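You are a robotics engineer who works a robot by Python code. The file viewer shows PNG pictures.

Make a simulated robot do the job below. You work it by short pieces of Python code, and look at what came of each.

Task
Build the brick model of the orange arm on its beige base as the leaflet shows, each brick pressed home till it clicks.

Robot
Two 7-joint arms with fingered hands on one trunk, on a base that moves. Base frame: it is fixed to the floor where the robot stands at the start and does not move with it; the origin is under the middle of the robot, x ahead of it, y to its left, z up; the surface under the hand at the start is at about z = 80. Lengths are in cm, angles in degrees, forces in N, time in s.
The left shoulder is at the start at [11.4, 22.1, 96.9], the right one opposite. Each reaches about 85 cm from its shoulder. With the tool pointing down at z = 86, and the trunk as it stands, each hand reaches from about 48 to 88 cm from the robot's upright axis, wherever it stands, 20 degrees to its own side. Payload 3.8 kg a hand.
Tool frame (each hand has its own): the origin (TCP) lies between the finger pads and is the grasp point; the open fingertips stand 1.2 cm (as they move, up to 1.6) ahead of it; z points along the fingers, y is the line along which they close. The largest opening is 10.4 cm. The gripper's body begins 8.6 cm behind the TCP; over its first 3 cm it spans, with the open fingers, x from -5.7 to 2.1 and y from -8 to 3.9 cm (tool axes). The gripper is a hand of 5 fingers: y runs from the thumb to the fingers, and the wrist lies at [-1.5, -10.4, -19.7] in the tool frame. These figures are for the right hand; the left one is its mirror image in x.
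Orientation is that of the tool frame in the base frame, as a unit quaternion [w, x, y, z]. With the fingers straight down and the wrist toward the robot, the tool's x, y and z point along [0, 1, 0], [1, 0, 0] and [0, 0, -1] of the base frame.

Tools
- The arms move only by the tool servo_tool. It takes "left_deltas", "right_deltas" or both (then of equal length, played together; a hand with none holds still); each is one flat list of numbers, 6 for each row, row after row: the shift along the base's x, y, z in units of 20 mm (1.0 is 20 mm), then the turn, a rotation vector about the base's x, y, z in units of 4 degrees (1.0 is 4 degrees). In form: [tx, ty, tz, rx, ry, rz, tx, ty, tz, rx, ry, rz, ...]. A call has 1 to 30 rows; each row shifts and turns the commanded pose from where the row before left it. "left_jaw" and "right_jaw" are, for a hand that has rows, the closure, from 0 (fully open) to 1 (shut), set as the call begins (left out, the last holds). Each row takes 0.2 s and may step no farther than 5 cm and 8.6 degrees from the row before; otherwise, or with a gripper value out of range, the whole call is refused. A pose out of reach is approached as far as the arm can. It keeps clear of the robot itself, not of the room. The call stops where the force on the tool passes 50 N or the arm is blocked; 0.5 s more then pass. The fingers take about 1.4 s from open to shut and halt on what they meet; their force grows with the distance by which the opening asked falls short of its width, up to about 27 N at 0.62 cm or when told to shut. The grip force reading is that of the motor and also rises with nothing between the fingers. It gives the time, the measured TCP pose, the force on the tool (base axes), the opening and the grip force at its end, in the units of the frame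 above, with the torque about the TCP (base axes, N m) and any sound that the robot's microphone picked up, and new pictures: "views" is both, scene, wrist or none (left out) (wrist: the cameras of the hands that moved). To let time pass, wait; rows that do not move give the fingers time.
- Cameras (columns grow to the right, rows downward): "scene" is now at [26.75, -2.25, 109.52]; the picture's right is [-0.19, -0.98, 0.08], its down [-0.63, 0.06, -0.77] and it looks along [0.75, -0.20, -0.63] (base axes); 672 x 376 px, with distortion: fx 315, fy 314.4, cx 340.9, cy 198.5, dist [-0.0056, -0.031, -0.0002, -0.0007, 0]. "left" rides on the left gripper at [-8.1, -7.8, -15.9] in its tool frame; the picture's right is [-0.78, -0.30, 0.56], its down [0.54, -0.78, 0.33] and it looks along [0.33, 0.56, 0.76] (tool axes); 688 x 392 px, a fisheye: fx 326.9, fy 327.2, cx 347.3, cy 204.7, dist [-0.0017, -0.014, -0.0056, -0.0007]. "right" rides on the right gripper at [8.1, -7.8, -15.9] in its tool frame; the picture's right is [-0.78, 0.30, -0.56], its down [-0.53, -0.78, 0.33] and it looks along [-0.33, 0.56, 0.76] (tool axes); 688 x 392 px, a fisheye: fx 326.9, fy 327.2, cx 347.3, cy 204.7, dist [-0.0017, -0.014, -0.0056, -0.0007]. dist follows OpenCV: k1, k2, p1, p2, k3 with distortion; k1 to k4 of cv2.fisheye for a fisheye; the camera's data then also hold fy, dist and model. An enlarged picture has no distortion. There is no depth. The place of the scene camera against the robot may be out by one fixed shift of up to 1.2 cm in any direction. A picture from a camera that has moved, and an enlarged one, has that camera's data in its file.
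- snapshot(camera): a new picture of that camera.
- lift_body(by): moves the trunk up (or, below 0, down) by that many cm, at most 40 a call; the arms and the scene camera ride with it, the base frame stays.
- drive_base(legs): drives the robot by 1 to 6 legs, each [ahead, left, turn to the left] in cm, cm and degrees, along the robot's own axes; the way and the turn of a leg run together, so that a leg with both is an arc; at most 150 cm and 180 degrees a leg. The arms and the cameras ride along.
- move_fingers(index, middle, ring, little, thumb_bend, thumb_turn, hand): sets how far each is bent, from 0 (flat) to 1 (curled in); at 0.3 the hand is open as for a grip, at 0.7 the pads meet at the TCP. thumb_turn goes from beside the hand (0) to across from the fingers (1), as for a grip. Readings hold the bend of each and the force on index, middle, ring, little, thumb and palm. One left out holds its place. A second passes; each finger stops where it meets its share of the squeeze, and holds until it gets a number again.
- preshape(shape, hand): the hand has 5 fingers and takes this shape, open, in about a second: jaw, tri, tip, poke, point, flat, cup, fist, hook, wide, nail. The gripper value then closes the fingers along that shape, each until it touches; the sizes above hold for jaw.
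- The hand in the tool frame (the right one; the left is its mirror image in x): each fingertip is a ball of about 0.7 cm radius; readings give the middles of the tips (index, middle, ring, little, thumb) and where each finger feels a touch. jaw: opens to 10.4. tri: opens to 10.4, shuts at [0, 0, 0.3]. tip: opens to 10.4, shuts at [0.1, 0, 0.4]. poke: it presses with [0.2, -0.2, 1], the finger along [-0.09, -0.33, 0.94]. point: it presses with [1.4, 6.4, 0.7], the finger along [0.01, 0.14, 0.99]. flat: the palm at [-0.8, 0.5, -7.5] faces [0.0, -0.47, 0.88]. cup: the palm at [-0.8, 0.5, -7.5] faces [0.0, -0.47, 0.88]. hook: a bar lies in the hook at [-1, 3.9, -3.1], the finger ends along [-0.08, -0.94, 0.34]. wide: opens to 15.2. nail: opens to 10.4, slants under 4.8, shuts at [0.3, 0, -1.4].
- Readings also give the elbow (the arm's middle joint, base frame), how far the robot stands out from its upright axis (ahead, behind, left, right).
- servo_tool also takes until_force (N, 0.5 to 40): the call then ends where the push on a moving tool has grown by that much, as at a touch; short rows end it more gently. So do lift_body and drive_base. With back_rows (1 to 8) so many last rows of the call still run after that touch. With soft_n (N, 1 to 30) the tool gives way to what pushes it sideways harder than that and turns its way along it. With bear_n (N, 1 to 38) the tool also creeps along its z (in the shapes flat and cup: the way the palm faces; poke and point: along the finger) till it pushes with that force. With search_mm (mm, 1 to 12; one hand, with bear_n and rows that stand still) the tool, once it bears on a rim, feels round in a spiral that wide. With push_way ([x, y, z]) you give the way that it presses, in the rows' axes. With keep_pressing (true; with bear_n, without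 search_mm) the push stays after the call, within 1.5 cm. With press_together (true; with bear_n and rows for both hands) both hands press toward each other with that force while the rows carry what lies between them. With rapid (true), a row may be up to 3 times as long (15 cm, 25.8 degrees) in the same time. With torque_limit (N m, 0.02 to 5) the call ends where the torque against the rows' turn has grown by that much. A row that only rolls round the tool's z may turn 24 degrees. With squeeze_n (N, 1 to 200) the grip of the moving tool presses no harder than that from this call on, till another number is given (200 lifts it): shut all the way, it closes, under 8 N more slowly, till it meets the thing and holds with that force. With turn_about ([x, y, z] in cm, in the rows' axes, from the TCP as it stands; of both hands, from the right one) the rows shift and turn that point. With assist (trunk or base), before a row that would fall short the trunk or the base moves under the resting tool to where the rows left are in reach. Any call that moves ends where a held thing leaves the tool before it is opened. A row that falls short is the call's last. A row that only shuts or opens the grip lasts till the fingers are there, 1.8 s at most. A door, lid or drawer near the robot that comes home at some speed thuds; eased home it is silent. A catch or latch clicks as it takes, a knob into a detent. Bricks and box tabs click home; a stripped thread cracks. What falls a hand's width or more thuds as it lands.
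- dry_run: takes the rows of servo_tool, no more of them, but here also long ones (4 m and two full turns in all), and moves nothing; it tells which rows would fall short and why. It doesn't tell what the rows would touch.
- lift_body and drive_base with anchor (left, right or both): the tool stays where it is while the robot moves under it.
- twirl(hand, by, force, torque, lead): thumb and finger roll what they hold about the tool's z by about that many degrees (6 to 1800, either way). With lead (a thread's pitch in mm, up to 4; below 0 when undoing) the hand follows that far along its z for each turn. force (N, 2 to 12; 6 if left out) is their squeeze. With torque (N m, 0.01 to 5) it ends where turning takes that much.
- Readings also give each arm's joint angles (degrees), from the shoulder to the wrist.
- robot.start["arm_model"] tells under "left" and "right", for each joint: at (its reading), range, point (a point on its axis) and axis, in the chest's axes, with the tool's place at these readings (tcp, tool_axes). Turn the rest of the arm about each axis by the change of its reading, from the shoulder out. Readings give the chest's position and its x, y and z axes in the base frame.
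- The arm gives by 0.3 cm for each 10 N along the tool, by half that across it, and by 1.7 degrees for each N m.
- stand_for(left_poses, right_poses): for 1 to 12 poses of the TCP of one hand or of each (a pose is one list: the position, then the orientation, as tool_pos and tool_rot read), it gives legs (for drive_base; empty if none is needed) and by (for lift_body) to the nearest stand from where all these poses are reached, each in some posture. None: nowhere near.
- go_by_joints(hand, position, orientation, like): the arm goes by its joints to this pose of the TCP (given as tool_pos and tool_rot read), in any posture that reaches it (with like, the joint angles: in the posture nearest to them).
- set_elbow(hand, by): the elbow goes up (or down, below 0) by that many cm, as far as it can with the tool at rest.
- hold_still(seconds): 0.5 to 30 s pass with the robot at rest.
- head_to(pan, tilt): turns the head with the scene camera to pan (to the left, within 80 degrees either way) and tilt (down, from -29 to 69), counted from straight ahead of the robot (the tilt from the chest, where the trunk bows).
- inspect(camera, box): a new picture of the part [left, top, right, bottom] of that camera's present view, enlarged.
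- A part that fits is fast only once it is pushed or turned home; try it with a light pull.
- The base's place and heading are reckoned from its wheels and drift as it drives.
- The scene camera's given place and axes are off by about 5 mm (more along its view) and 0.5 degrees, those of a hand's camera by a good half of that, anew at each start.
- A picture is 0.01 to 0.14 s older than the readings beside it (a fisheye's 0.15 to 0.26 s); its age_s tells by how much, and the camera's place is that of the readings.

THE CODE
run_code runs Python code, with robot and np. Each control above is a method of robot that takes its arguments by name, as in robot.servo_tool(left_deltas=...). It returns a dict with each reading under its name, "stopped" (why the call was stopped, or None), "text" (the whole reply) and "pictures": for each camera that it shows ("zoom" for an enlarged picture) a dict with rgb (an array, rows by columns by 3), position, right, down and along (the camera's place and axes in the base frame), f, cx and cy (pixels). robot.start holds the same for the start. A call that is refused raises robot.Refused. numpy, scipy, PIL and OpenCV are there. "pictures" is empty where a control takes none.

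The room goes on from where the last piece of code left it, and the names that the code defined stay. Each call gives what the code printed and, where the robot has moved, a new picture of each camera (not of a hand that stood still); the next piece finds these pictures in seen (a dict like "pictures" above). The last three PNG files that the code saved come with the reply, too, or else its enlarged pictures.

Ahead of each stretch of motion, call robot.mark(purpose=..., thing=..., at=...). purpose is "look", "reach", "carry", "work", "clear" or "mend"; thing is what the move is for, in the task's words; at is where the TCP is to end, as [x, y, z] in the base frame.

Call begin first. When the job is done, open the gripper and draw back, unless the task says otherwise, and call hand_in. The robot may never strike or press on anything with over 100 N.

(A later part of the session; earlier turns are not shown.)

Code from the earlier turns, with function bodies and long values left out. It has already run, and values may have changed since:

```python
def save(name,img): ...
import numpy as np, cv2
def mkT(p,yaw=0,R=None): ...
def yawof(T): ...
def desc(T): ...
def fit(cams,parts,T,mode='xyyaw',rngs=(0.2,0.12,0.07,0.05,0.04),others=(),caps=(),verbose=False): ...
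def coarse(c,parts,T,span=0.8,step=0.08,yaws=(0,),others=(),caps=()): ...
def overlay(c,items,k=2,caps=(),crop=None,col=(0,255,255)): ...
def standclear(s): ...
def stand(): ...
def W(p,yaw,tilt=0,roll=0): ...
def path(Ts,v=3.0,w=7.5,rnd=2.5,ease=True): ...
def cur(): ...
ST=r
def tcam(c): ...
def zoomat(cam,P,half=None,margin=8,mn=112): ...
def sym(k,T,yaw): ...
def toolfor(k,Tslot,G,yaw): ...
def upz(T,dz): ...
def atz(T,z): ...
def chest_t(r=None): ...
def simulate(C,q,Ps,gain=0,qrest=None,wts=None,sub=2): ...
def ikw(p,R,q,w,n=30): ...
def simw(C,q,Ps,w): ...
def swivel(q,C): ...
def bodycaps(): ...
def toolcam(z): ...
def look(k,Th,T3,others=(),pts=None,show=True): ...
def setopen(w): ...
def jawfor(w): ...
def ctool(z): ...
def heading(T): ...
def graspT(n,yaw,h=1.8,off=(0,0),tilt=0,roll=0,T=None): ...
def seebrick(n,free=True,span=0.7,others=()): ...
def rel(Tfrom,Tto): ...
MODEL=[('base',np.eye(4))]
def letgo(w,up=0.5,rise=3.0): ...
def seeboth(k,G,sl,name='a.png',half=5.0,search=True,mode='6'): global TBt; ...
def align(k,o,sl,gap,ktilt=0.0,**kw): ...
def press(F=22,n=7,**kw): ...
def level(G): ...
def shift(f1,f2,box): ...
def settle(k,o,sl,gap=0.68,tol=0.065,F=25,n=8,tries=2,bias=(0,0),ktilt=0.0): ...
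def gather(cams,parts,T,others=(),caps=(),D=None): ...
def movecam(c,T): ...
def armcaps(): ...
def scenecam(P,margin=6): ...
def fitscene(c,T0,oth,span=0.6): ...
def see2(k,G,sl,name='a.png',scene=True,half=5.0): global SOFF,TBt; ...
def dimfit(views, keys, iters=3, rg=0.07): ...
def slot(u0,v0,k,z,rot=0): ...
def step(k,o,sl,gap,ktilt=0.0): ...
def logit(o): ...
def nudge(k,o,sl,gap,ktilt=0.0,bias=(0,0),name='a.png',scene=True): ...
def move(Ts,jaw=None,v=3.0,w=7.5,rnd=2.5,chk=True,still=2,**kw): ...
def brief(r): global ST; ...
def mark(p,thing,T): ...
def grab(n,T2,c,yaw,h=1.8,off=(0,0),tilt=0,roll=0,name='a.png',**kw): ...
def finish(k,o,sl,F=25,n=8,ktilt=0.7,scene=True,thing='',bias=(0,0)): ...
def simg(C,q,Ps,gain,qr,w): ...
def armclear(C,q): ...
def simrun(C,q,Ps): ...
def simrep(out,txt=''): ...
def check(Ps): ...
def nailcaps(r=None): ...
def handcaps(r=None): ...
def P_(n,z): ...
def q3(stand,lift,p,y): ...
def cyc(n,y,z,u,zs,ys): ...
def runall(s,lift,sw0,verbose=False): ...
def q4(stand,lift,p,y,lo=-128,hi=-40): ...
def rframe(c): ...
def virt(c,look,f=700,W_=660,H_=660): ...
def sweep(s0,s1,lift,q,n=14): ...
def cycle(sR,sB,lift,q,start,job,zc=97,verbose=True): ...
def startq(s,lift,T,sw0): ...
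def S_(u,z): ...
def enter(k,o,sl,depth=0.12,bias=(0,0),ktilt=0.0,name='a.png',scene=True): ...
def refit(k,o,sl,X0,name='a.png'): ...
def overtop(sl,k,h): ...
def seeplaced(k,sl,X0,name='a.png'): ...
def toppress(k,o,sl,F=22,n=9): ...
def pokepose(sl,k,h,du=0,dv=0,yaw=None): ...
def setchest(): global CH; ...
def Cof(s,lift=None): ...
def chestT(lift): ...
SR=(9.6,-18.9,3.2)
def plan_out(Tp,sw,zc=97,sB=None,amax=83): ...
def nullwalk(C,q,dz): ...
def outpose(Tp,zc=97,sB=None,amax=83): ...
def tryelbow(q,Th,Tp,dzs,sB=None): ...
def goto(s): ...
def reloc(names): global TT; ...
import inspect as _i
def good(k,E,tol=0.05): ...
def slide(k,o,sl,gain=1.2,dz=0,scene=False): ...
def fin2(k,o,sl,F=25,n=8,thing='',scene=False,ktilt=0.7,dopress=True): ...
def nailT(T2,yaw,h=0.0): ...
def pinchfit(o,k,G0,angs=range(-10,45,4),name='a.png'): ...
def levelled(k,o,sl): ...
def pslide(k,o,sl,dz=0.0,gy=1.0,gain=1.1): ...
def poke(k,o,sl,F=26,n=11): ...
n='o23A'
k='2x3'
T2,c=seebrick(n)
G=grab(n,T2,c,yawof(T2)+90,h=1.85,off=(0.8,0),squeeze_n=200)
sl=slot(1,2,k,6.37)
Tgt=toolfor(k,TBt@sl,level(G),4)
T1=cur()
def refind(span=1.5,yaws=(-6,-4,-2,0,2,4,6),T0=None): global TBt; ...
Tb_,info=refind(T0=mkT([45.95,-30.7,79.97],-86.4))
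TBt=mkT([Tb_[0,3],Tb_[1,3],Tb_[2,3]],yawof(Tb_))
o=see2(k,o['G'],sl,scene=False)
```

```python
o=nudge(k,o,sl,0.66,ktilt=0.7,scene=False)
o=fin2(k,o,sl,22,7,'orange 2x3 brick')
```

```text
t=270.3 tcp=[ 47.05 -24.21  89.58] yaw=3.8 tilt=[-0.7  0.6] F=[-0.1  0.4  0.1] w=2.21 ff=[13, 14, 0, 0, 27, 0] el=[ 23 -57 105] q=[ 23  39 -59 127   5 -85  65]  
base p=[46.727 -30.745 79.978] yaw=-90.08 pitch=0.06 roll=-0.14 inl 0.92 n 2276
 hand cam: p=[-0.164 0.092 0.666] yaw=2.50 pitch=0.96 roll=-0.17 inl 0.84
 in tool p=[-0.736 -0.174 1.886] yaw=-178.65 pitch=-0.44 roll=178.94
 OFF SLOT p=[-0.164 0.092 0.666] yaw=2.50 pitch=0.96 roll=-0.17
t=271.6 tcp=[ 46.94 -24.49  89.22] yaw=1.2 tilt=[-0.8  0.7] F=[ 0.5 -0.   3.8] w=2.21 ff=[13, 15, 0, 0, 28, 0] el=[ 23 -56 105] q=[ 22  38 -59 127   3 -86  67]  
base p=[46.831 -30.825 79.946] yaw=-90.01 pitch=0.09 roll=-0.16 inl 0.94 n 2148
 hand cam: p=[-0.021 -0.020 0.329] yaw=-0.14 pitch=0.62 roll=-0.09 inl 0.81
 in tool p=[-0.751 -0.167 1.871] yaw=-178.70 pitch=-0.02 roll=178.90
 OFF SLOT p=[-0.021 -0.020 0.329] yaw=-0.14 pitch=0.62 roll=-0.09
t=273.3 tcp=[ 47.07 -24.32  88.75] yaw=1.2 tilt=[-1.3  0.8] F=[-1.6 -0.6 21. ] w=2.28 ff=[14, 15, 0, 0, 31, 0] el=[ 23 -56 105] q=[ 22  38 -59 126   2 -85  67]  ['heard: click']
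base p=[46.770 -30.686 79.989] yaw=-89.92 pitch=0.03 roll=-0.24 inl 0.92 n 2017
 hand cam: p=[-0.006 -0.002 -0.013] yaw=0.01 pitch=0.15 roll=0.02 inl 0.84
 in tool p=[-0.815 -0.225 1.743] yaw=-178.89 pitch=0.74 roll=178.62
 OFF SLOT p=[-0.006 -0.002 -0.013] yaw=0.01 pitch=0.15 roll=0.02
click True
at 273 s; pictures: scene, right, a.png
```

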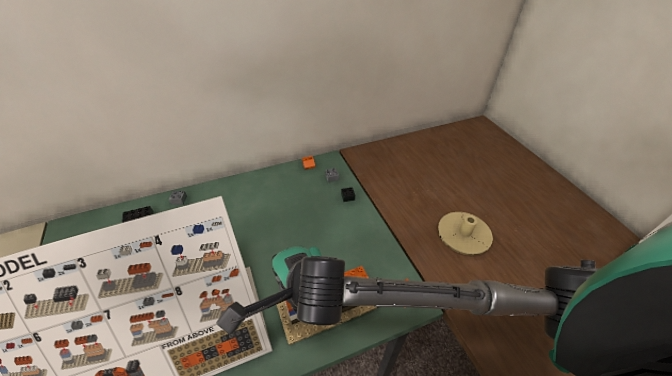

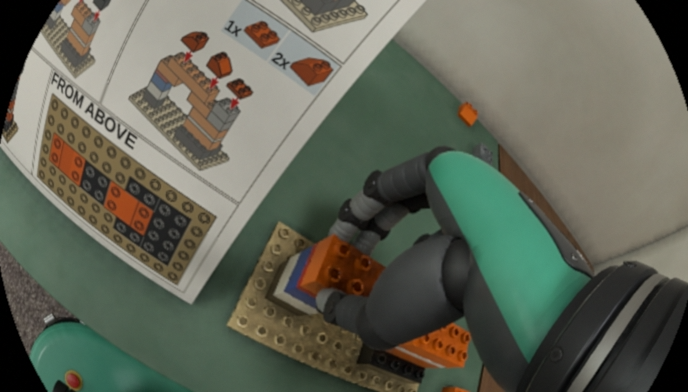

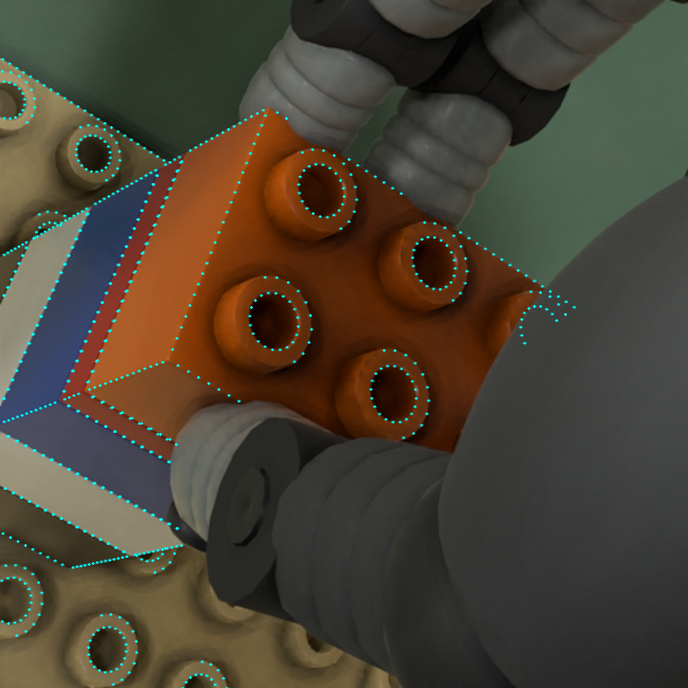

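```python
MODEL.append((k,sl))
mark('clear','orange 2x3 brick',upz(cur(),4))
letgo(4.6,up=1.0,rise=2.8)
n='o23B'; Tp=graspT(n,91,1.85,off=(-0.8,0)); q=np.array(ST['right_joint angles'],float)
way=[W([45,-38,92],35),atz(Tp,90.5),upz(Tp,3.4)]
simrep(simrun(Cof(stand()),q,path([cur()]+way+[Tp])))
print(check(path([cur()]+way+[Tp])), ST['right_fingertips'])
```

```text
t=274.8 tcp=[ 46.92 -24.49  91.54] yaw=1.2 tilt=[-0.7  0.6] F=[ 0.6 -0.1  0.2] w=4.67 ff=[0, 0, 0, 0, 0, 0] el=[ 24 -56 105] q=[ 24  38 -57 130   5 -89  65]  
 err 0.01 arm-leaflet 17.2 lowest 97 body 7.9 joint margin 8 (j4) dq 19 end q=[ 21  72 -52  99 108 -53 -86] el=[ 19 -68 117]
rows 17 hand-leaflet 4.0 hand-wall 40.9 | ok | err 0.02 arm-leaflet 17.2 lowest 97 body 8.0 joint margin 7 (j4) dq 20 end q=[ 20  73 -51 100 108 -53 -86] el=[ 19 -68 118]
True [[0.99, 2.98, 0.39], [-0.76, 2.98, 0.35], [-2.48, -0.6, -5.64], [-3.63, -0.83, -6.33], [0.0, -3.25, 0.39]]
at 275 s; pictures: scene, right
```

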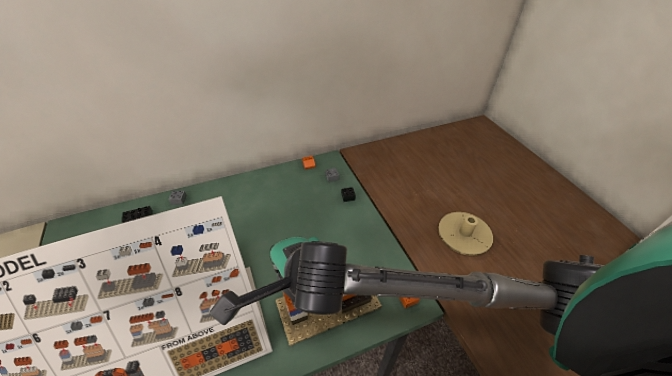

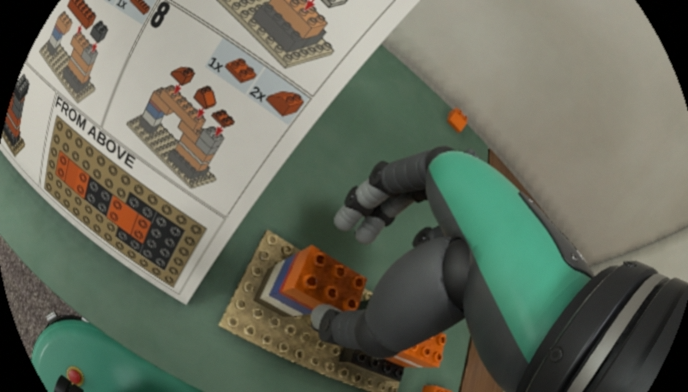

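```python
mark('reach','orange 2x3 brick',Tp)
move(way,jaw=jawfor(5.0),still=3)
T2,c=seebrick(n)
```

```text
rows 16 hand-leaflet 4.0 hand-wall 40.9 | ok | err 0.02 arm-leaflet 17.2 lowest 99 body 8.0 joint margin 7 (j4) dq 19 end q=[ 21  77 -49 105 110 -54 -84] el=[ 18 -69 120]
t=278.7 tcp=[ 43.74 -46.08  85.18] yaw=90.7 tilt=[-0.1 -0.4] F=[-0.4  0.2  1. ] w=5.04 ff=[0, 0, 0, 0, 0, 0] el=[ 18 -69 119] q=[ 19  77 -48 105 110 -53 -83]  
o23B seen: score 0.56 p=[42.242 -46.420 80.013] yaw=-0.04 pitch=0.00 roll=0.00 inl 0.97 n 407 | from map [-0.56 -0.16  0.04] -1.1 | in tool [ 1.36 -0.23  5.15]
at 279 s; pictures: scene, right, 617_zoom.png
```

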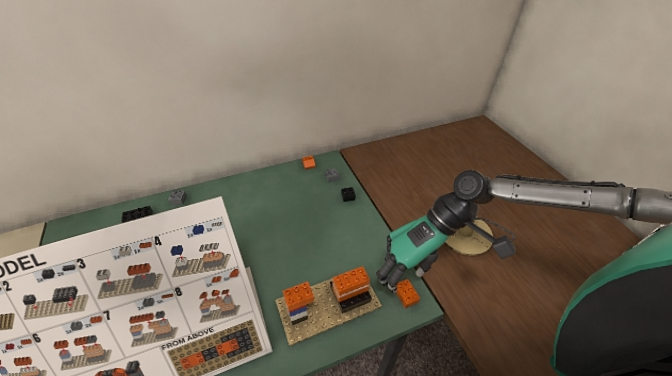

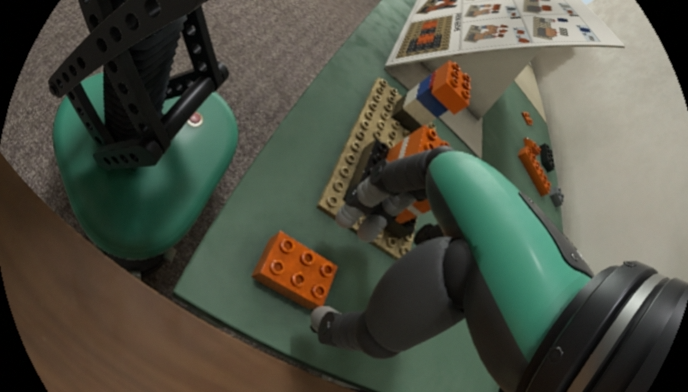

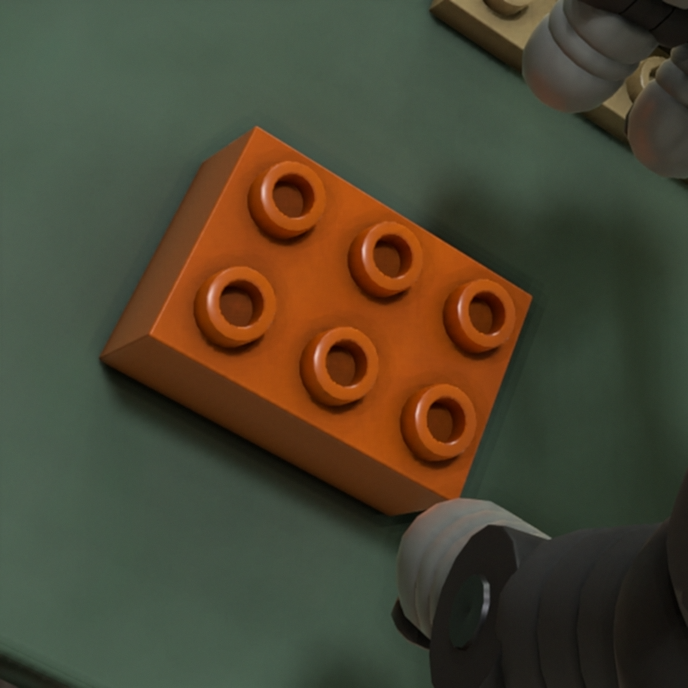

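```python
import io, contextlib, re
see2_0=see2
def see2(k,G,sl,name='a.png',scene=False,half=5.0):
    global TBt
    old=TBt.copy()
    for attempt in range(2):
        buf=io.StringIO()
        with contextlib.redirect_stdout(buf): o=see2_0(k,G,sl,name=name,scene=scene,half=half)
        t=buf.getvalue(); inl=[float(x) for x in re.findall(r'inl ([0-9.]+)',t)]
        if inl[0]>0.7 or attempt: break
        print('base lost',inl[0]); T,info=refind(T0=old); TBt=mkT([T[0,3],T[1,3],79.97],yawof(T))
    print(t,end=''); o['inl']=inl
    if inl[0]<=0.7: raise RuntimeError('base fit poor')
    return o
G=grab(n,T2,c,yawof(T2)+90,h=1.85,off=(-0.8,0),squeeze_n=200)
sl=slot(6,2,k,6.38)
Tgt=toolfor(k,TBt@sl,level(G),0); print(desc(Tgt),heading(Tgt)); mark('carry','orange 2x3 brick',Tgt)
T1=cur(); move([atz(T1,88.5),W([45,-42,91.4],40),atz(Tgt,91.4),upz(Tgt,1.5)],still=3)
o=see2(k,G,sl)
```

```text
t=279.8 tcp=[ 43.01 -46.54  81.88] yaw=90.3 tilt=[0.2 0. ] F=[-0.6  0.5 -0.5] w=5.04 ff=[0, 0, 0, 0, 0, 0] el=[ 19 -68 118] q=[ 20  75 -52 102 109 -51 -86]  
t=281.5 tcp=[ 43.02 -46.54  81.85] yaw=90.3 tilt=[0.3 0. ] F=[ 1.1 -0.4  0.7] w=2.43 ff=[13, 12, 0, 0, 25, 0] el=[ 19 -68 118] q=[ 20  75 -52 102 109 -51 -86]  
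held inl 0.91 | in tool p=[0.772 -0.130 1.810] yaw=-179.92 pitch=0.45 roll=179.65 [[0.91, 1.53, 0.36], [-0.96, 1.49, 0.39], None, None, [-0.04, -1.73, 0.26]]
p=[46.905 -33.857 88.789] yaw=90.16 pitch=0.00 roll=180.00 0.1602264073247257
rows 17 hand-leaflet 13.3 hand-wall 40.9 | ok | err 0.02 arm-leaflet 21.2 lowest 97 body 10.6 joint margin 7 (j4) dq 21 end q=[ 21  59 -53 134  14 -76  69] el=[ 21 -64 111]
t=285.7 tcp=[ 47.02 -33.59  90.28] yaw=0.3 tilt=[0.  0.3] F=[-0.3 -0.7  0. ] w=2.27 ff=[13, 12, 0, 0, 25, 0] el=[ 21 -64 111] q=[ 20  58 -53 134  14 -76  69]  
base p=[46.768 -30.791 79.979] yaw=-89.67 pitch=-0.03 roll=-0.13 inl 0.86 n 2800
 hand cam: p=[-0.433 0.002 1.429] yaw=0.98 pitch=0.34 roll=-0.36 inl 0.84
 in tool p=[0.849 -0.148 1.897] yaw=179.05 pitch=-0.17 roll=179.48
 OFF SLOT p=[-0.433 0.002 1.429] yaw=0.98 pitch=0.34 roll=-0.36
at 286 s; pictures: scene, right, a.png
```

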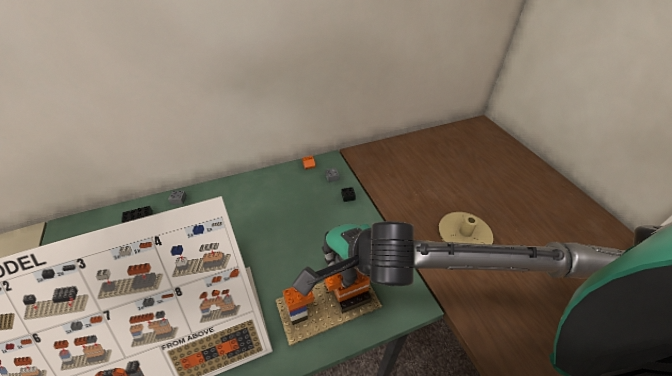

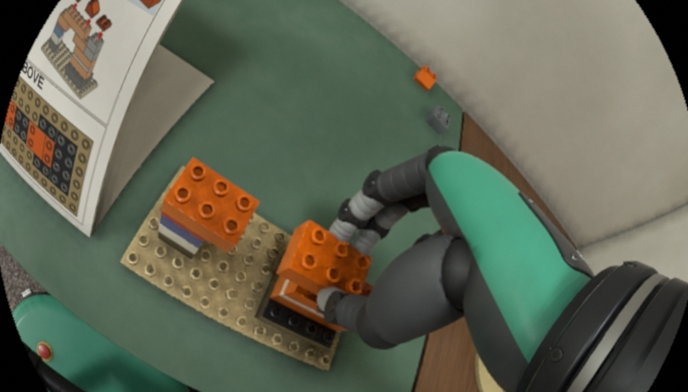

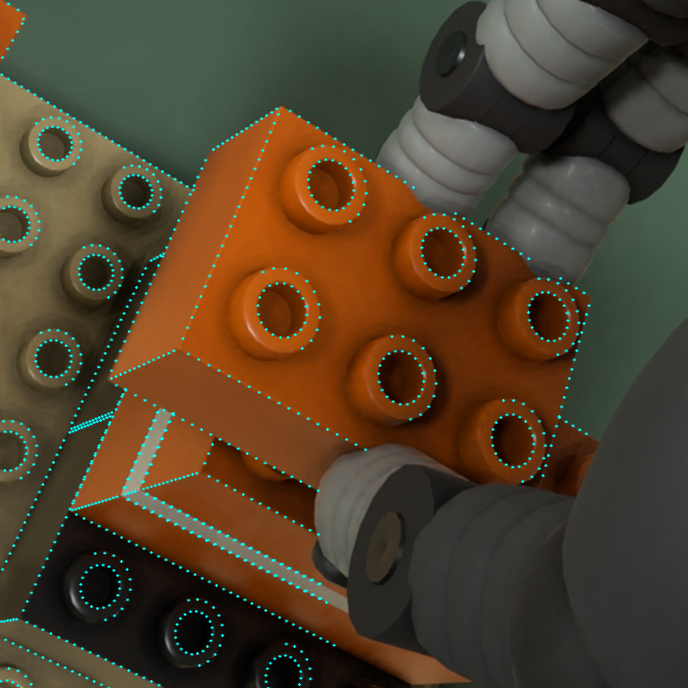

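```python
o=fin2(k,o,sl,22,7,'orange 2x3 brick')
```

```text
t=286.8 tcp=[ 47.03 -34.09  89.36] yaw=-0.7 tilt=[-0.3 -0.2] F=[0.4 0.3 0.1] w=2.26 ff=[13, 12, 0, 0, 25, 0] el=[ 20 -64 111] q=[ 19  59 -53 133  12 -75  70]  
base p=[46.876 -30.785 79.779] yaw=-89.73 pitch=-0.01 roll=-0.09 inl 0.85 n 2717
 hand cam: p=[-0.025 0.042 0.642] yaw=-3.00 pitch=-0.31 roll=0.27 inl 0.86
 in tool p=[0.940 -0.147 1.873] yaw=-177.90 pitch=0.28 roll=179.69
 OFF SLOT p=[-0.025 0.042 0.642] yaw=-3.00 pitch=-0.31 roll=0.27
t=288.1 tcp=[ 47.01 -34.12  89.24] yaw=2.2 tilt=[-0.5 -0.1] F=[-0.9 -1.   5.2] w=2.27 ff=[13, 12, 0, 0, 26, 0] el=[ 20 -64 112] q=[ 19  60 -53 133  13 -72  68]  
base p=[46.811 -30.880 80.009] yaw=-89.63 pitch=-0.15 roll=0.00 inl 0.90 n 2767
 hand cam: p=[-0.017 -0.020 0.341] yaw=0.12 pitch=-0.72 roll=0.22 inl 0.88
 in tool p=[0.906 -0.150 1.863] yaw=-178.29 pitch=0.66 roll=179.54
 OFF SLOT p=[-0.017 -0.020 0.341] yaw=0.12 pitch=-0.72 roll=0.22
t=289.7 tcp=[ 46.99 -34.05  88.8 ] yaw=2.2 tilt=[-0.9  0.3] F=[-2.9 -2.8 22.2] w=2.34 ff=[14, 14, 0, 0, 30, 0] el=[ 20 -65 111] q=[ 19  60 -53 132  12 -71  68]  ['heard: click']
base p=[46.848 -30.869 79.968] yaw=-89.56 pitch=-0.07 roll=-0.03 inl 0.89 n 2644
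 hand cam: p=[-0.024 -0.022 0.031] yaw=0.33 pitch=-0.14 roll=0.19 inl 0.85
 in tool p=[0.854 -0.209 1.717] yaw=-178.55 pitch=0.29 roll=179.16
 OFF SLOT p=[-0.024 -0.022 0.031] yaw=0.33 pitch=-0.14 roll=0.19
click True
at 290 s; pictures: scene, right, a.png
```

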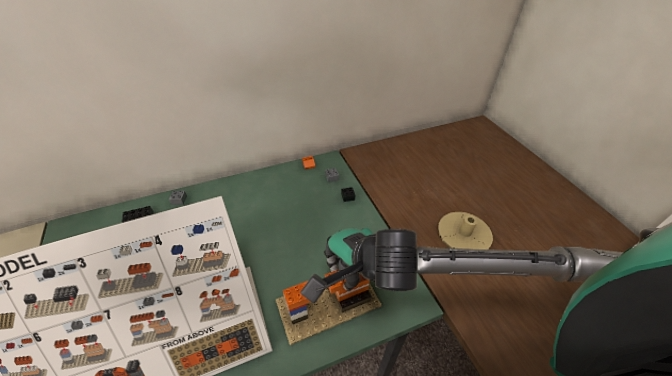

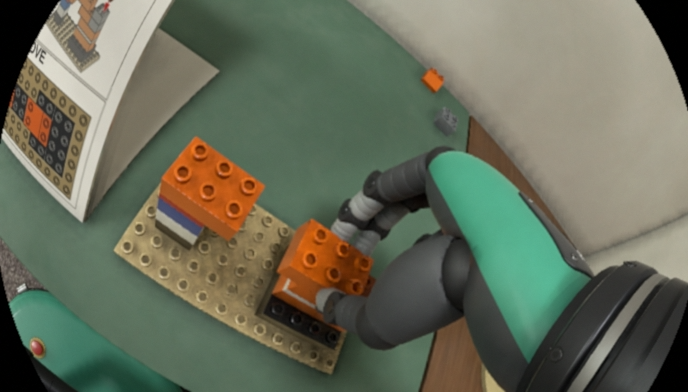

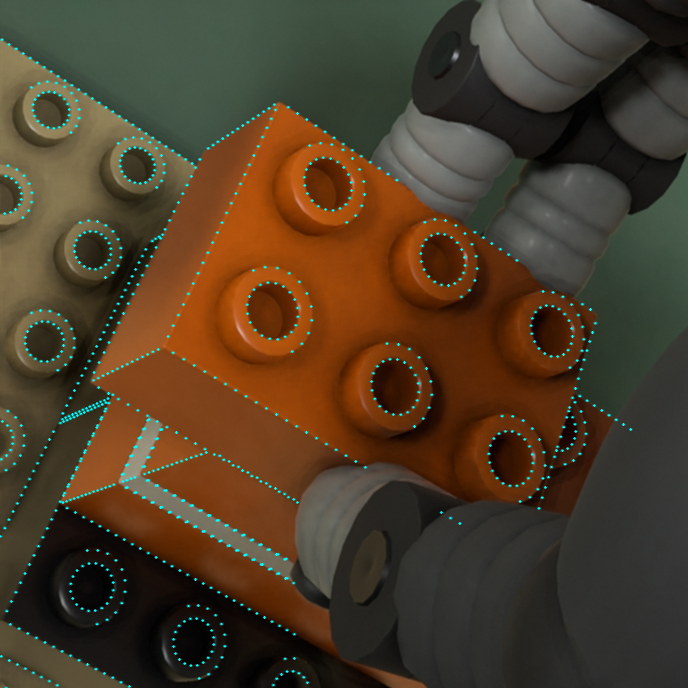

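```python
MODEL.append((k,sl))
mark('clear','orange 2x3 brick',upz(cur(),4))
letgo(4.6,up=1.0,rise=2.8)
n='g22A'; k='2x2'; Tp=graspT(n,-4,1.85,off=(-0.15,0)); q=np.array(ST['right_joint angles'],float)
way=[W([60,-39,92],0),atz(Tp,88.5),upz(Tp,3.4)]
print(check(path([cur()]+way+[Tp])))
```

```text
t=291.2 tcp=[ 47.18 -34.04  91.47] yaw=2.2 tilt=[-0.5 -0.1] F=[-0.1 -0.9  0. ] w=4.75 ff=[0, 0, 0, 0, 0, 0] el=[ 20 -65 112] q=[ 20  61 -51 136  16 -75  67]  
rows 17 hand-leaflet 10.4 hand-wall 5.7 | right hand would fall short: row 15, 16 (row 15: the arm is stretched; short by 1.7 cm and 0.0 degrees; the last pose is in reach with the trunk moved by -15.0 cm; with assist the robot looks for a place from which the rows are in | err 7.65 arm-leaflet 19.0 lowest 94 body 5.6 joint margin 9 (j4) dq 36 end q=[  70   21 -111   27   95  -25   21] el=[ 39 -48 116]
False
at 291 s; pictures: scene, right
```

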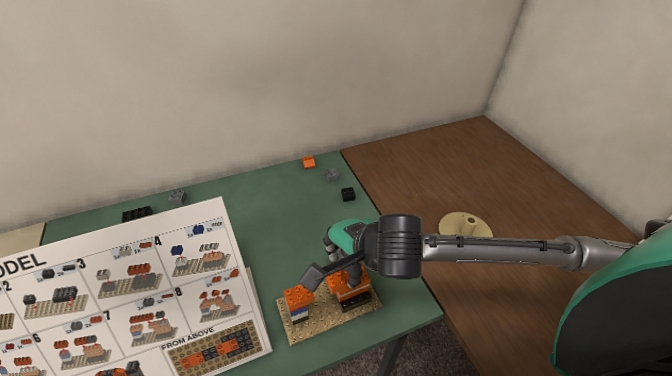

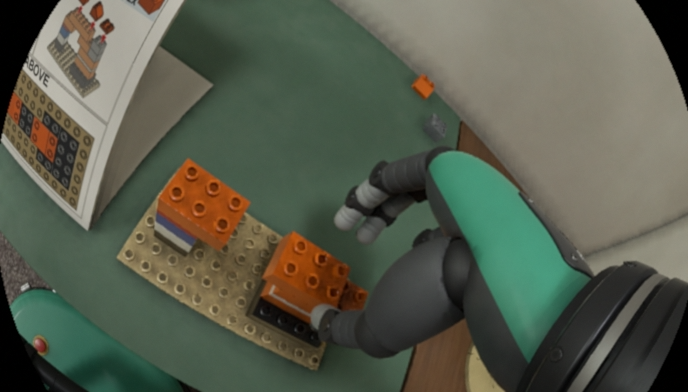

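```python
for s in [(11,-20,12),(11,-20,16),(11,-21,20)]:
    To,Th=outpose(Tp,zc=90,sB=s,amax=78)
    out=simrun(Cof(stand()),q,path([cur(),upz(cur(),0.8),To])); simrep(out,'out %s %s %s'%(s,np.round(To[:3,3],1),np.round(standclear(s),1)))
    tryelbow(out[-1][0],Th,Tp,(0,),sB=s)
```

```text
out (11, -20, 12) [ 71.3 -55.4  90. ] [ 5.9  6.6 10. ] err 0.01 arm-leaflet 21.9 lowest 105 body 9.7 joint margin 9 (j4) dq 7 end q=[ 44  48 -44  74  39 -55  36] el=[ 29 -61 113]
elbow +0 sweep [25. 19. 10.] err 0.00 arm-leaflet 24.7 lowest 97 body 7.9 joint margin 40 (j4) dq 10 end q=[ 50  32 -47  42  40 -40  24] el=[ 40 -50 112]
out (11, -20, 16) [ 68.6 -59.6  90. ] [6.1 5.9 9.1] err 0.01 arm-leaflet 21.9 lowest 105 body 10.3 joint margin 9 (j4) dq 7 end q=[ 39  55 -42  78  41 -55  40] el=[ 26 -63 114]
elbow +0 sweep [25. 19. 10.] err 0.00 arm-leaflet 24.7 lowest 97 body 8.7 joint margin 47 (j4) dq 9 end q=[ 45  40 -45  49  40 -41  29] el=[ 41 -52 111]
out (11, -21, 20) [ 65.9 -62.6  90. ] [5.7 5.3 7.3] err 0.01 arm-leaflet 21.9 lowest 105 body 10.6 joint margin 9 (j4) dq 7 end q=[ 34  61 -41  83  41 -54  45] el=[ 24 -65 115]
elbow +0 sweep [25. 19. 10.] err 0.00 arm-leaflet 24.7 lowest 97 body 9.4 joint margin 54 (j4) dq 9 end q=[ 40  46 -44  56  39 -42  35] el=[ 41 -54 111]
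at 291 s; pictures: none, as the robot has not moved
```

```python
SG=(11,-19.6,13); mark('reach','gray 2x2 brick',Tp)
To,Th=outpose(Tp,zc=90,sB=SG,amax=78)
move([upz(cur(),0.8),To],jaw=jawfor(5.2),still=0)
goto(SG)
Tp=graspT(n,-4,1.85,off=(-0.15,0))
move([upz(Tp,3.6)],still=3)
T2,c=seebrick(n,span=1.0)
```

```text
rows 14 hand-leaflet 13.4 hand-wall 17.2 | ok | err 0.00 arm-leaflet 21.9 lowest 105 body 10.0 joint margin 8 (j4) dq 7 end q=[ 42  51 -43  76  40 -55  37] el=[ 28 -62 113]
t=294.5 tcp=[ 70.34 -56.97  90.04] yaw=-14.4 tilt=[0.3 0. ] F=[ 1.  -0.3  0.6] w=5.25 ff=[0, 0, 0, 0, 0, 0] el=[ 28 -62 113] q=[ 42  51 -43  76  40 -56  37]  
t=296.0 tcp=[ 77.82 -45.43  90.  ] yaw=-3.4 tilt=[ 0.3 -0.1] F=[ 0.4  0.3 -0.7] w=5.25 ff=[0, 0, 0, 0, 0, 0] el=[ 37 -58 113] q=[ 41  52 -43  76  40 -55  37]  
stand [ 11.02 -19.37  12.91] [ 6.4  6.4 10.4]
rows 5 hand-leaflet 18.6 hand-wall 5.7 | ok | err 0.00 arm-leaflet 24.9 lowest 100 body 8.8 joint margin 52 (j4) dq 9 end q=[ 48  40 -45  54  40 -47  28] el=[ 40 -53 112]
t=297.7 tcp=[ 82.04 -45.37  85.39] yaw=-3.4 tilt=[-0.1 -0.1] F=[-0.4 -0.8 -0.3] w=5.25 ff=[0, 0, 0, 0, 0, 0] el=[ 40 -53 112] q=[ 48  40 -45  54  40 -47  28]  
g22A seen: score 0.37 p=[81.671 -45.539 79.894] yaw=-4.31 pitch=0.00 roll=0.00 inl 0.82 n 286 | from map [-0.39 -0.47 -0.08] -0.8 | in tool [-0.2  -0.45  5.42]
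at 298 s; pictures: scene, right, left, 652_zoom.png
```

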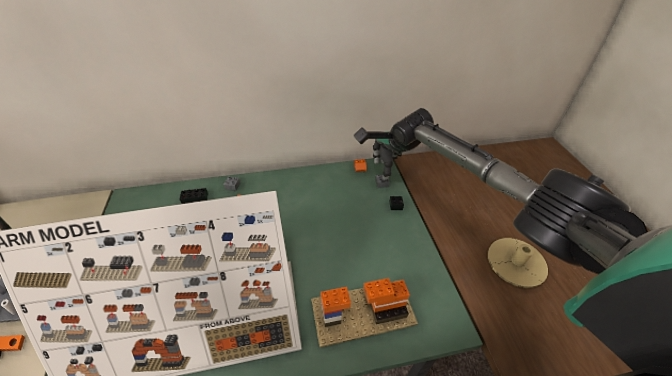

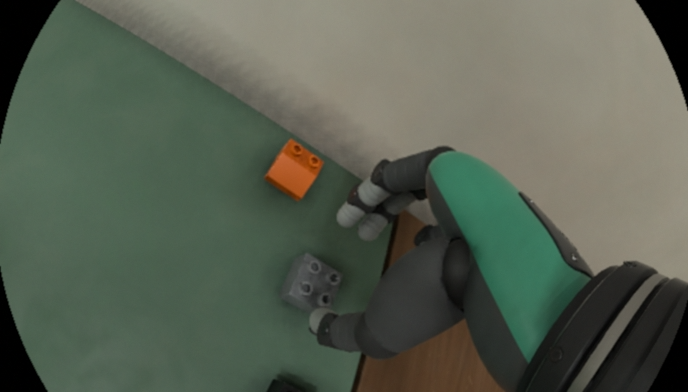

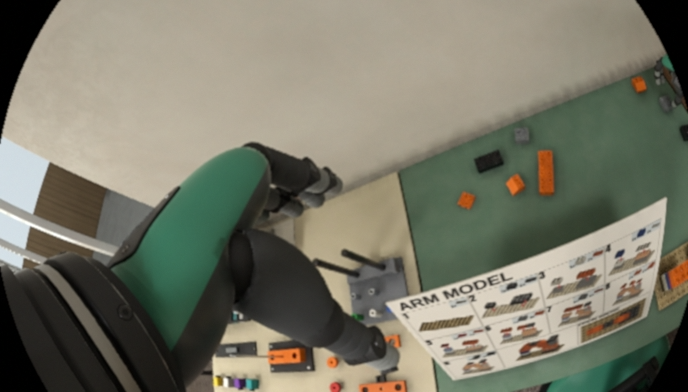

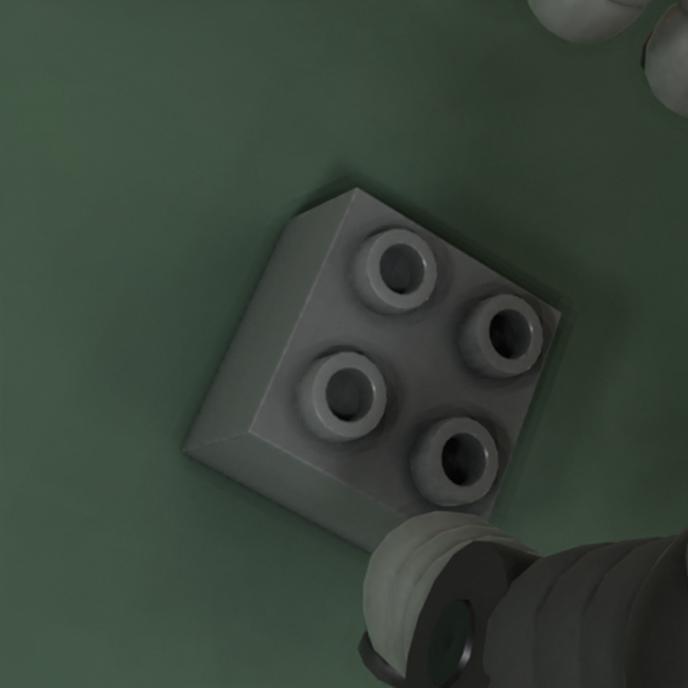

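```python
WALLV=[]
def wallshot():
    c0=None
    P=np.array([[93.5,b,z] for b in (-48,-34) for z in (85,97)])
    z=zoomat('right',P,margin=4); WALLV.append(tcam(z)); return z
z=wallshot(); save('b.png',z['rgb'])
TsA,cA=seebrick('slA',span=1.0); TgA=T2.copy()
G=grab(n,T2,c,yawof(T2),h=1.85,off=(-0.15,0),squeeze_n=200)
z=wallshot(); save('c.png',z['rgb'])
print(list(WALLV[0].keys()))
```

```text
slA seen: score 0.57 p=[89.260 -41.234 79.910] yaw=-3.52 pitch=0.00 roll=0.00 inl 0.86 n 257 | from map [-0.38 -0.59 -0.06] -0.8 | in tool [4.56 6.86 5.42]
t=298.9 tcp=[ 81.49 -45.68  81.91] yaw=-4.4 tilt=[0. 0.] F=[-0.3  0.3 -0.8] w=5.25 ff=[0, 0, 0, 0, 0, 0] el=[ 40 -52 111] q=[ 46  37 -45  49  38 -42  28]  
t=300.8 tcp=[ 81.54 -45.68  81.93] yaw=-4.4 tilt=[-0.1 -0.1] F=[ 1.4 -0.1 -0.2] w=2.39 ff=[13, 12, 0, 0, 25, 0] el=[ 40 -52 111] q=[ 46  37 -45  49  38 -42  28]  
held inl 0.83 | in tool p=[0.170 -0.074 1.869] yaw=89.57 pitch=-0.99 roll=179.52 [[0.96, 1.49, 0.42], [-0.92, 1.59, 0.27], None, None, [0.01, -1.57, 0.28]]
['position', 'right', 'down', 'along', 'f', 'cx', 'cy', 'age_s', 'rgb', 'name', 'tool', 'raw']
at 301 s; pictures: scene, right, b.png, a.png, c.png
```

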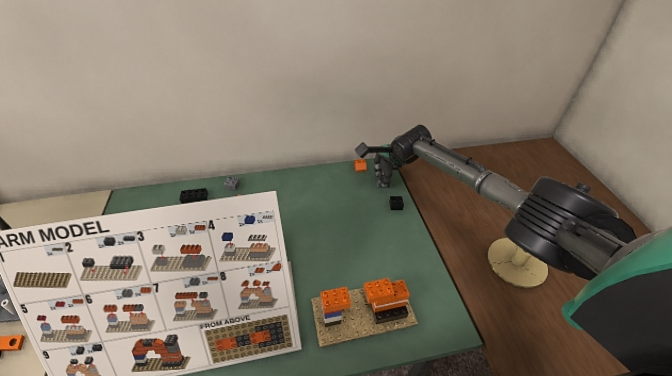

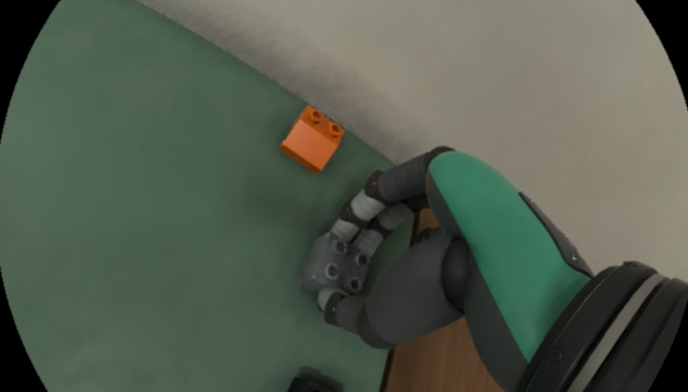

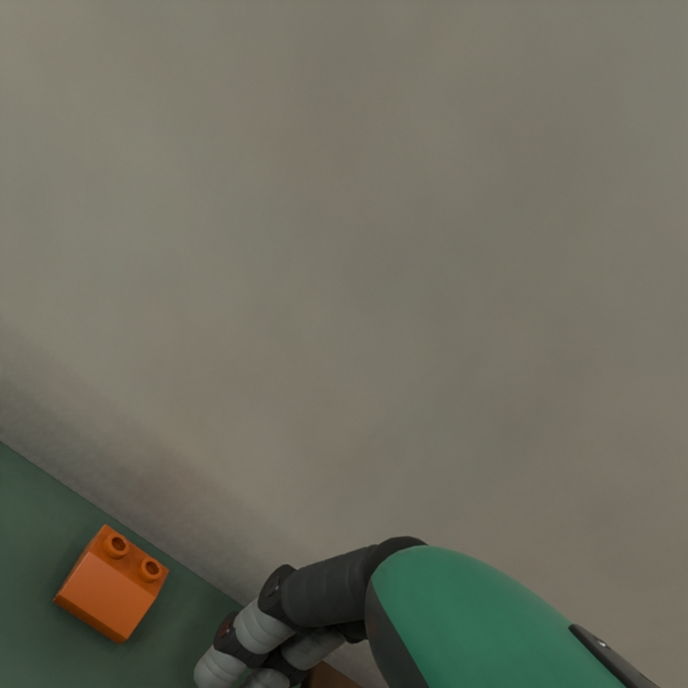

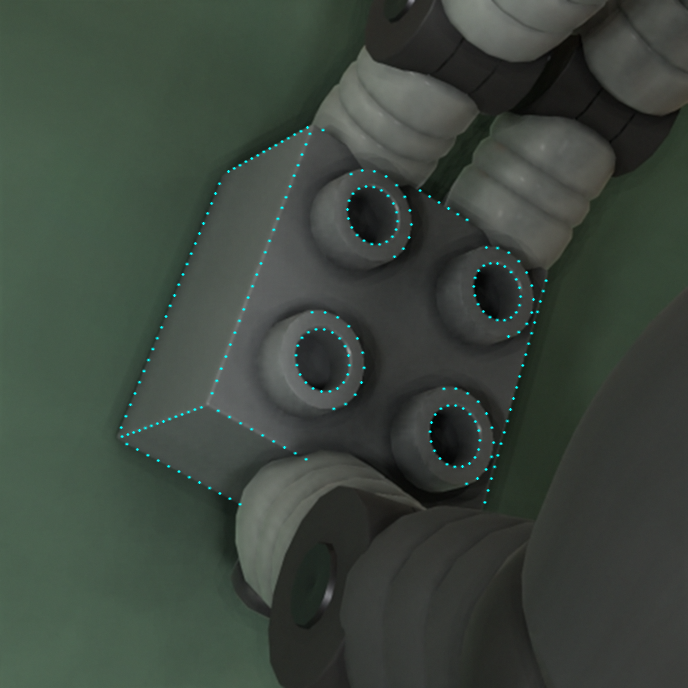

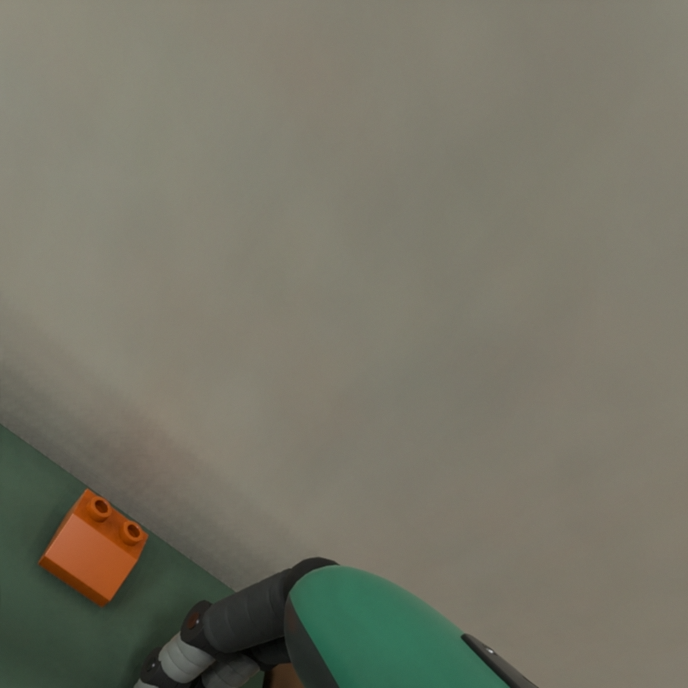

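```python
sl=slot(9,2,k,6.38)
Tgt=toolfor(k,TBt@sl,level(G),0); mark('carry','gray 2x2 brick',Tgt)
T1=cur(); move([upz(T1,3),W([72,-37,91],2)],still=2)
z=wallshot()
import cv2
def projp(c,P):
    d=P-c['position']; zc=d@np.array(c['along']); return np.stack([c['cx']+c['f']*(d@np.array(c['right']))/zc, c['cy']+c['f']*(d@np.array(c['down']))/zc],-1)
def wallimg(c,a,bs,zs):
    B,Z=np.meshgrid(bs,zs); P=np.stack([np.full_like(B,a),B,Z],-1); uv=projp(c,P).astype(np.float32)
    im=cv2.remap(c['rgb'].astype(np.float32),uv[...,0],uv[...,1],cv2.INTER_LINEAR,borderValue=(np.nan,)*3)
    return im
def band(im):
    g=np.log(np.nan_to_num(im,nan=128)+1); return cv2.GaussianBlur(g,(0,0),2.5)-cv2.GaussianBlur(g,(0,0),14)
bs=np.arange(-48,-33,0.1); zs=np.arange(86,96,0.1)
for i,j in [(0,1),(0,2),(1,2)]:
    sc=[]
    for a in np.arange(90,101,0.5):
        A=wallimg(WALLV[i],a,bs,zs); B=wallimg(WALLV[j],a,bs,zs); m=cv2.erode((np.isfinite(A+B).all(-1)).astype(np.uint8),np.ones((21,21)))>0
        x=band(A)[m].ravel(); y=band(B)[m].ravel(); sc.append(np.corrcoef(x,y)[0,1])
    print(i,j,np.round(sc,2),'best',np.arange(90,101,0.5)[np.argmax(sc)])
```

```text
rows 8 hand-leaflet 8.8 hand-wall 6.2 | ok | err 0.00 arm-leaflet 16.4 lowest 97 body 8.4 joint margin 46 (j4) dq 10 end q=[ 37  52 -43  94  34 -63  46] el=[ 35 -59 112]
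t=303.0 tcp=[ 72.   -36.99  90.94] yaw=1.8 tilt=[0.1 0.1] F=[-0.5 -0.5  0.1] w=2.37 ff=[13, 12, 0, 0, 25, 0] el=[ 36 -59 112] q=[ 37  52 -44  95  34 -63  47]  
0 1 [0.16 0.17 0.09 0.04 0.02 0.27 0.77 0.81 0.84 0.85 0.85 0.84 0.82 0.78 0.75 0.71 0.68 0.62 0.58 0.51 0.44 0.38] best 94.5
0 2 [-0.01  0.01  0.01 -0.   -0.01  0.01  0.06  0.07  0.08  0.09  0.11  0.17  0.32  0.86  0.84  0.82  0.78  0.73  0.67  0.61  0.55  0.51] best 96.5
1 2 [0.12 0.11 0.09 0.09 0.09 0.09 0.09 0.09 0.09 0.1  0.13 0.19 0.31 0.69 0.62 0.56 0.49 0.4  0.32 0.22 0.15 0.09] best 96.5
at 303 s; pictures: scene, right, 666_zoom.png
```

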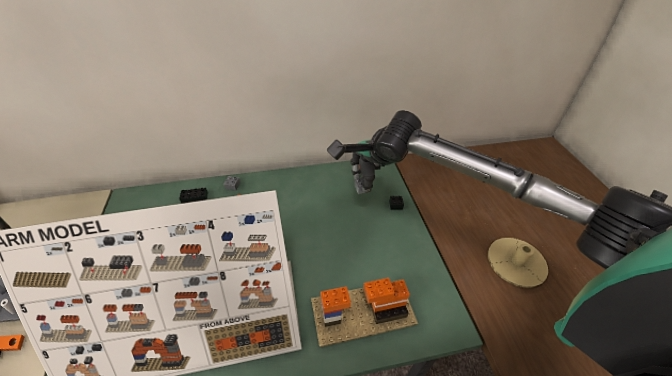

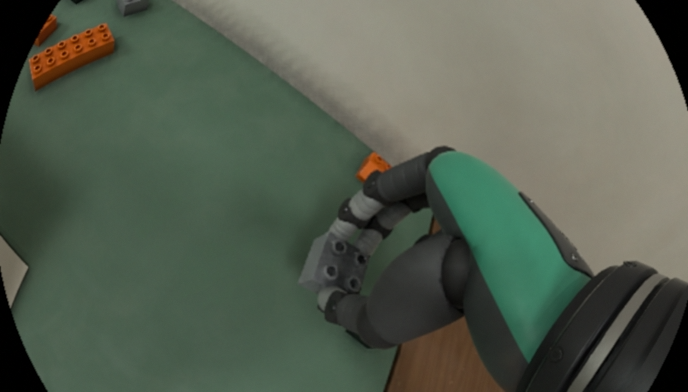

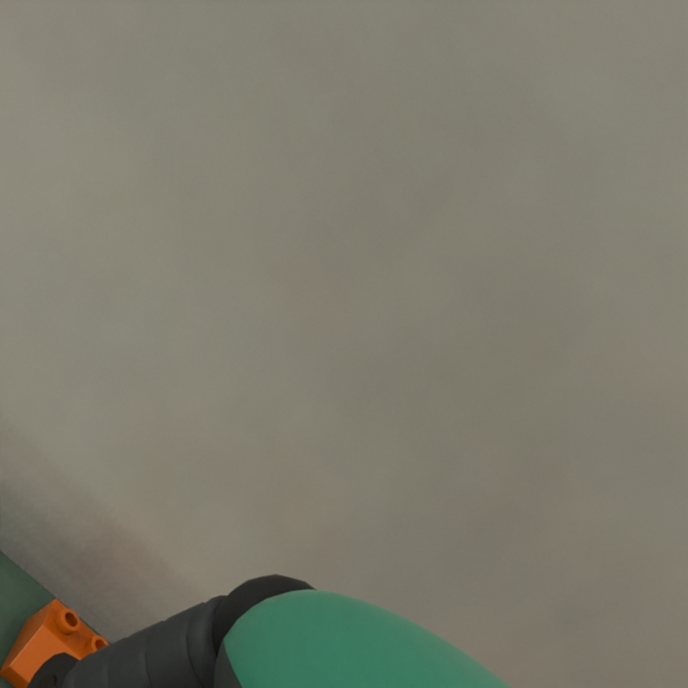

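```python
def wmask(c):
    im=cv2.GaussianBlur(c['rgb'].astype(np.float32),(0,0),1.5); r,g,b=im[...,0],im[...,1],im[...,2]
    m=(r>108)&(np.abs(r-g)<14)&(r<150)&(r-b>6)
    return cv2.erode(m.astype(np.uint8),np.ones((41,41)))
def wallimg2(c,a,bs,zs):
    B,Z=np.meshgrid(bs,zs); uv=projp(c,np.stack([np.full_like(B,a),B,Z],-1)).astype(np.float32)
    return cv2.remap(c['rgb'].astype(np.float32),uv[...,0],uv[...,1],cv2.INTER_LINEAR), cv2.remap(c['wm'],uv[...,0],uv[...,1],cv2.INTER_NEAREST)>0
def band2(im,m):
    g=np.log(im+1); w=m.astype(np.float32)[...,None]; f=lambda s: cv2.GaussianBlur(g*w,(0,0),s)/(cv2.GaussianBlur(w,(0,0),s)[...,None]+1e-6)
    return f(2)-f(10)
for c_ in WALLV: c_['wm']=wmask(c_)
bs=np.arange(-52,-30,0.1); zs=np.arange(84,98,0.1); As=np.arange(91,99,0.25)
for i,j in [(0,1),(0,2),(1,2)]:
    sc=[]
    for a in As:
        A,m1=wallimg2(WALLV[i],a,bs,zs); B,m2=wallimg2(WALLV[j],a,bs,zs); m=m1&m2
        sc.append(np.corrcoef(band2(A,m)[m].ravel(),band2(B,m)[m].ravel())[0,1])
    print(i,j,np.round(sc,2),'best',As[np.argmax(sc)],m.mean())
```

```text
0 1 [0.39 0.41 0.45 0.49 0.53 0.59 0.62 0.66 0.69 0.72 0.78 0.79 0.78 0.79 0.79 0.82 0.82 0.81 0.8  0.81 0.78 0.76 0.75 0.73 0.71 0.67 0.67 0.64 0.6  0.58 0.55
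 0.5 ] best 94.75 0.8114285714285714
0 2 [0.54 0.57 0.59 0.62 0.65 0.66 0.68 0.71 0.72 0.74 0.78 0.76 0.76 0.76 0.79 0.8  0.82 0.8  0.79 0.81 0.81 0.79 0.79 0.75 0.73 0.71 0.71 0.68 0.65 0.62 0.6
 0.59] best 95.0 0.8462337662337662
1 2 [0.76 0.75 0.76 0.77 0.78 0.8  0.81 0.84 0.84 0.82 0.82 0.78 0.75 0.76 0.76 0.77 0.77 0.76 0.72 0.71 0.68 0.65 0.6  0.59 0.54 0.49 0.46 0.41 0.37 0.33 0.31
 0.26] best 93.0 0.7807792207792208
at 303 s; pictures: none, as the robot has not moved
```

```python
goto(SR)
Tgt=toolfor(k,TBt@sl@mkT([0.9,0,0]),level(G),0)
move([W([52,-39.5,92],0),atz(Tgt,92),upz(Tgt,1.5)],still=3)
o=see2(k,G,sl)
```

```text
t=304.2 tcp=[ 66.91 -46.39  90.94] yaw=-7.7 tilt=[0.2 0.1] F=[-0.2  0.3  0.1] w=2.38 ff=[13, 11, 0, 0, 25, 0] el=[ 27 -62 112] q=[ 37  52 -44  95  34 -63  47]  
stand [  9.73 -18.81   3.51] [ 8.1  9.5 13.2]
rows 10 hand-leaflet 13.7 hand-wall 20.8 | ok | err 0.00 arm-leaflet 22.3 lowest 105 body 10.0 joint margin 7 (j4) dq 7 end q=[ 15  70 -47 136  17 -68  71] el=[ 19 -67 116]
t=306.9 tcp=[ 46.88 -38.19  90.41] yaw=-0.2 tilt=[-0.1  0.2] F=[ 0.4 -0.2 -0.1] w=2.34 ff=[13, 13, 0, 0, 25, 0] el=[ 19 -67 116] q=[ 15  70 -47 136  17 -68  72]  
base p=[46.772 -30.908 79.903] yaw=-89.31 pitch=-0.08 roll=-0.05 inl 0.82 n 2641
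 hand cam: p=[0.962 -0.085 1.476] yaw=2.02 pitch=-0.88 roll=-0.85 inl 0.83
 in tool p=[0.040 -0.118 1.854] yaw=87.10 pitch=-1.05 roll=178.73
 OFF SLOT p=[0.962 -0.085 1.476] yaw=2.02 pitch=-0.88 roll=-0.85
at 307 s; pictures: scene, right, left, a.png
```

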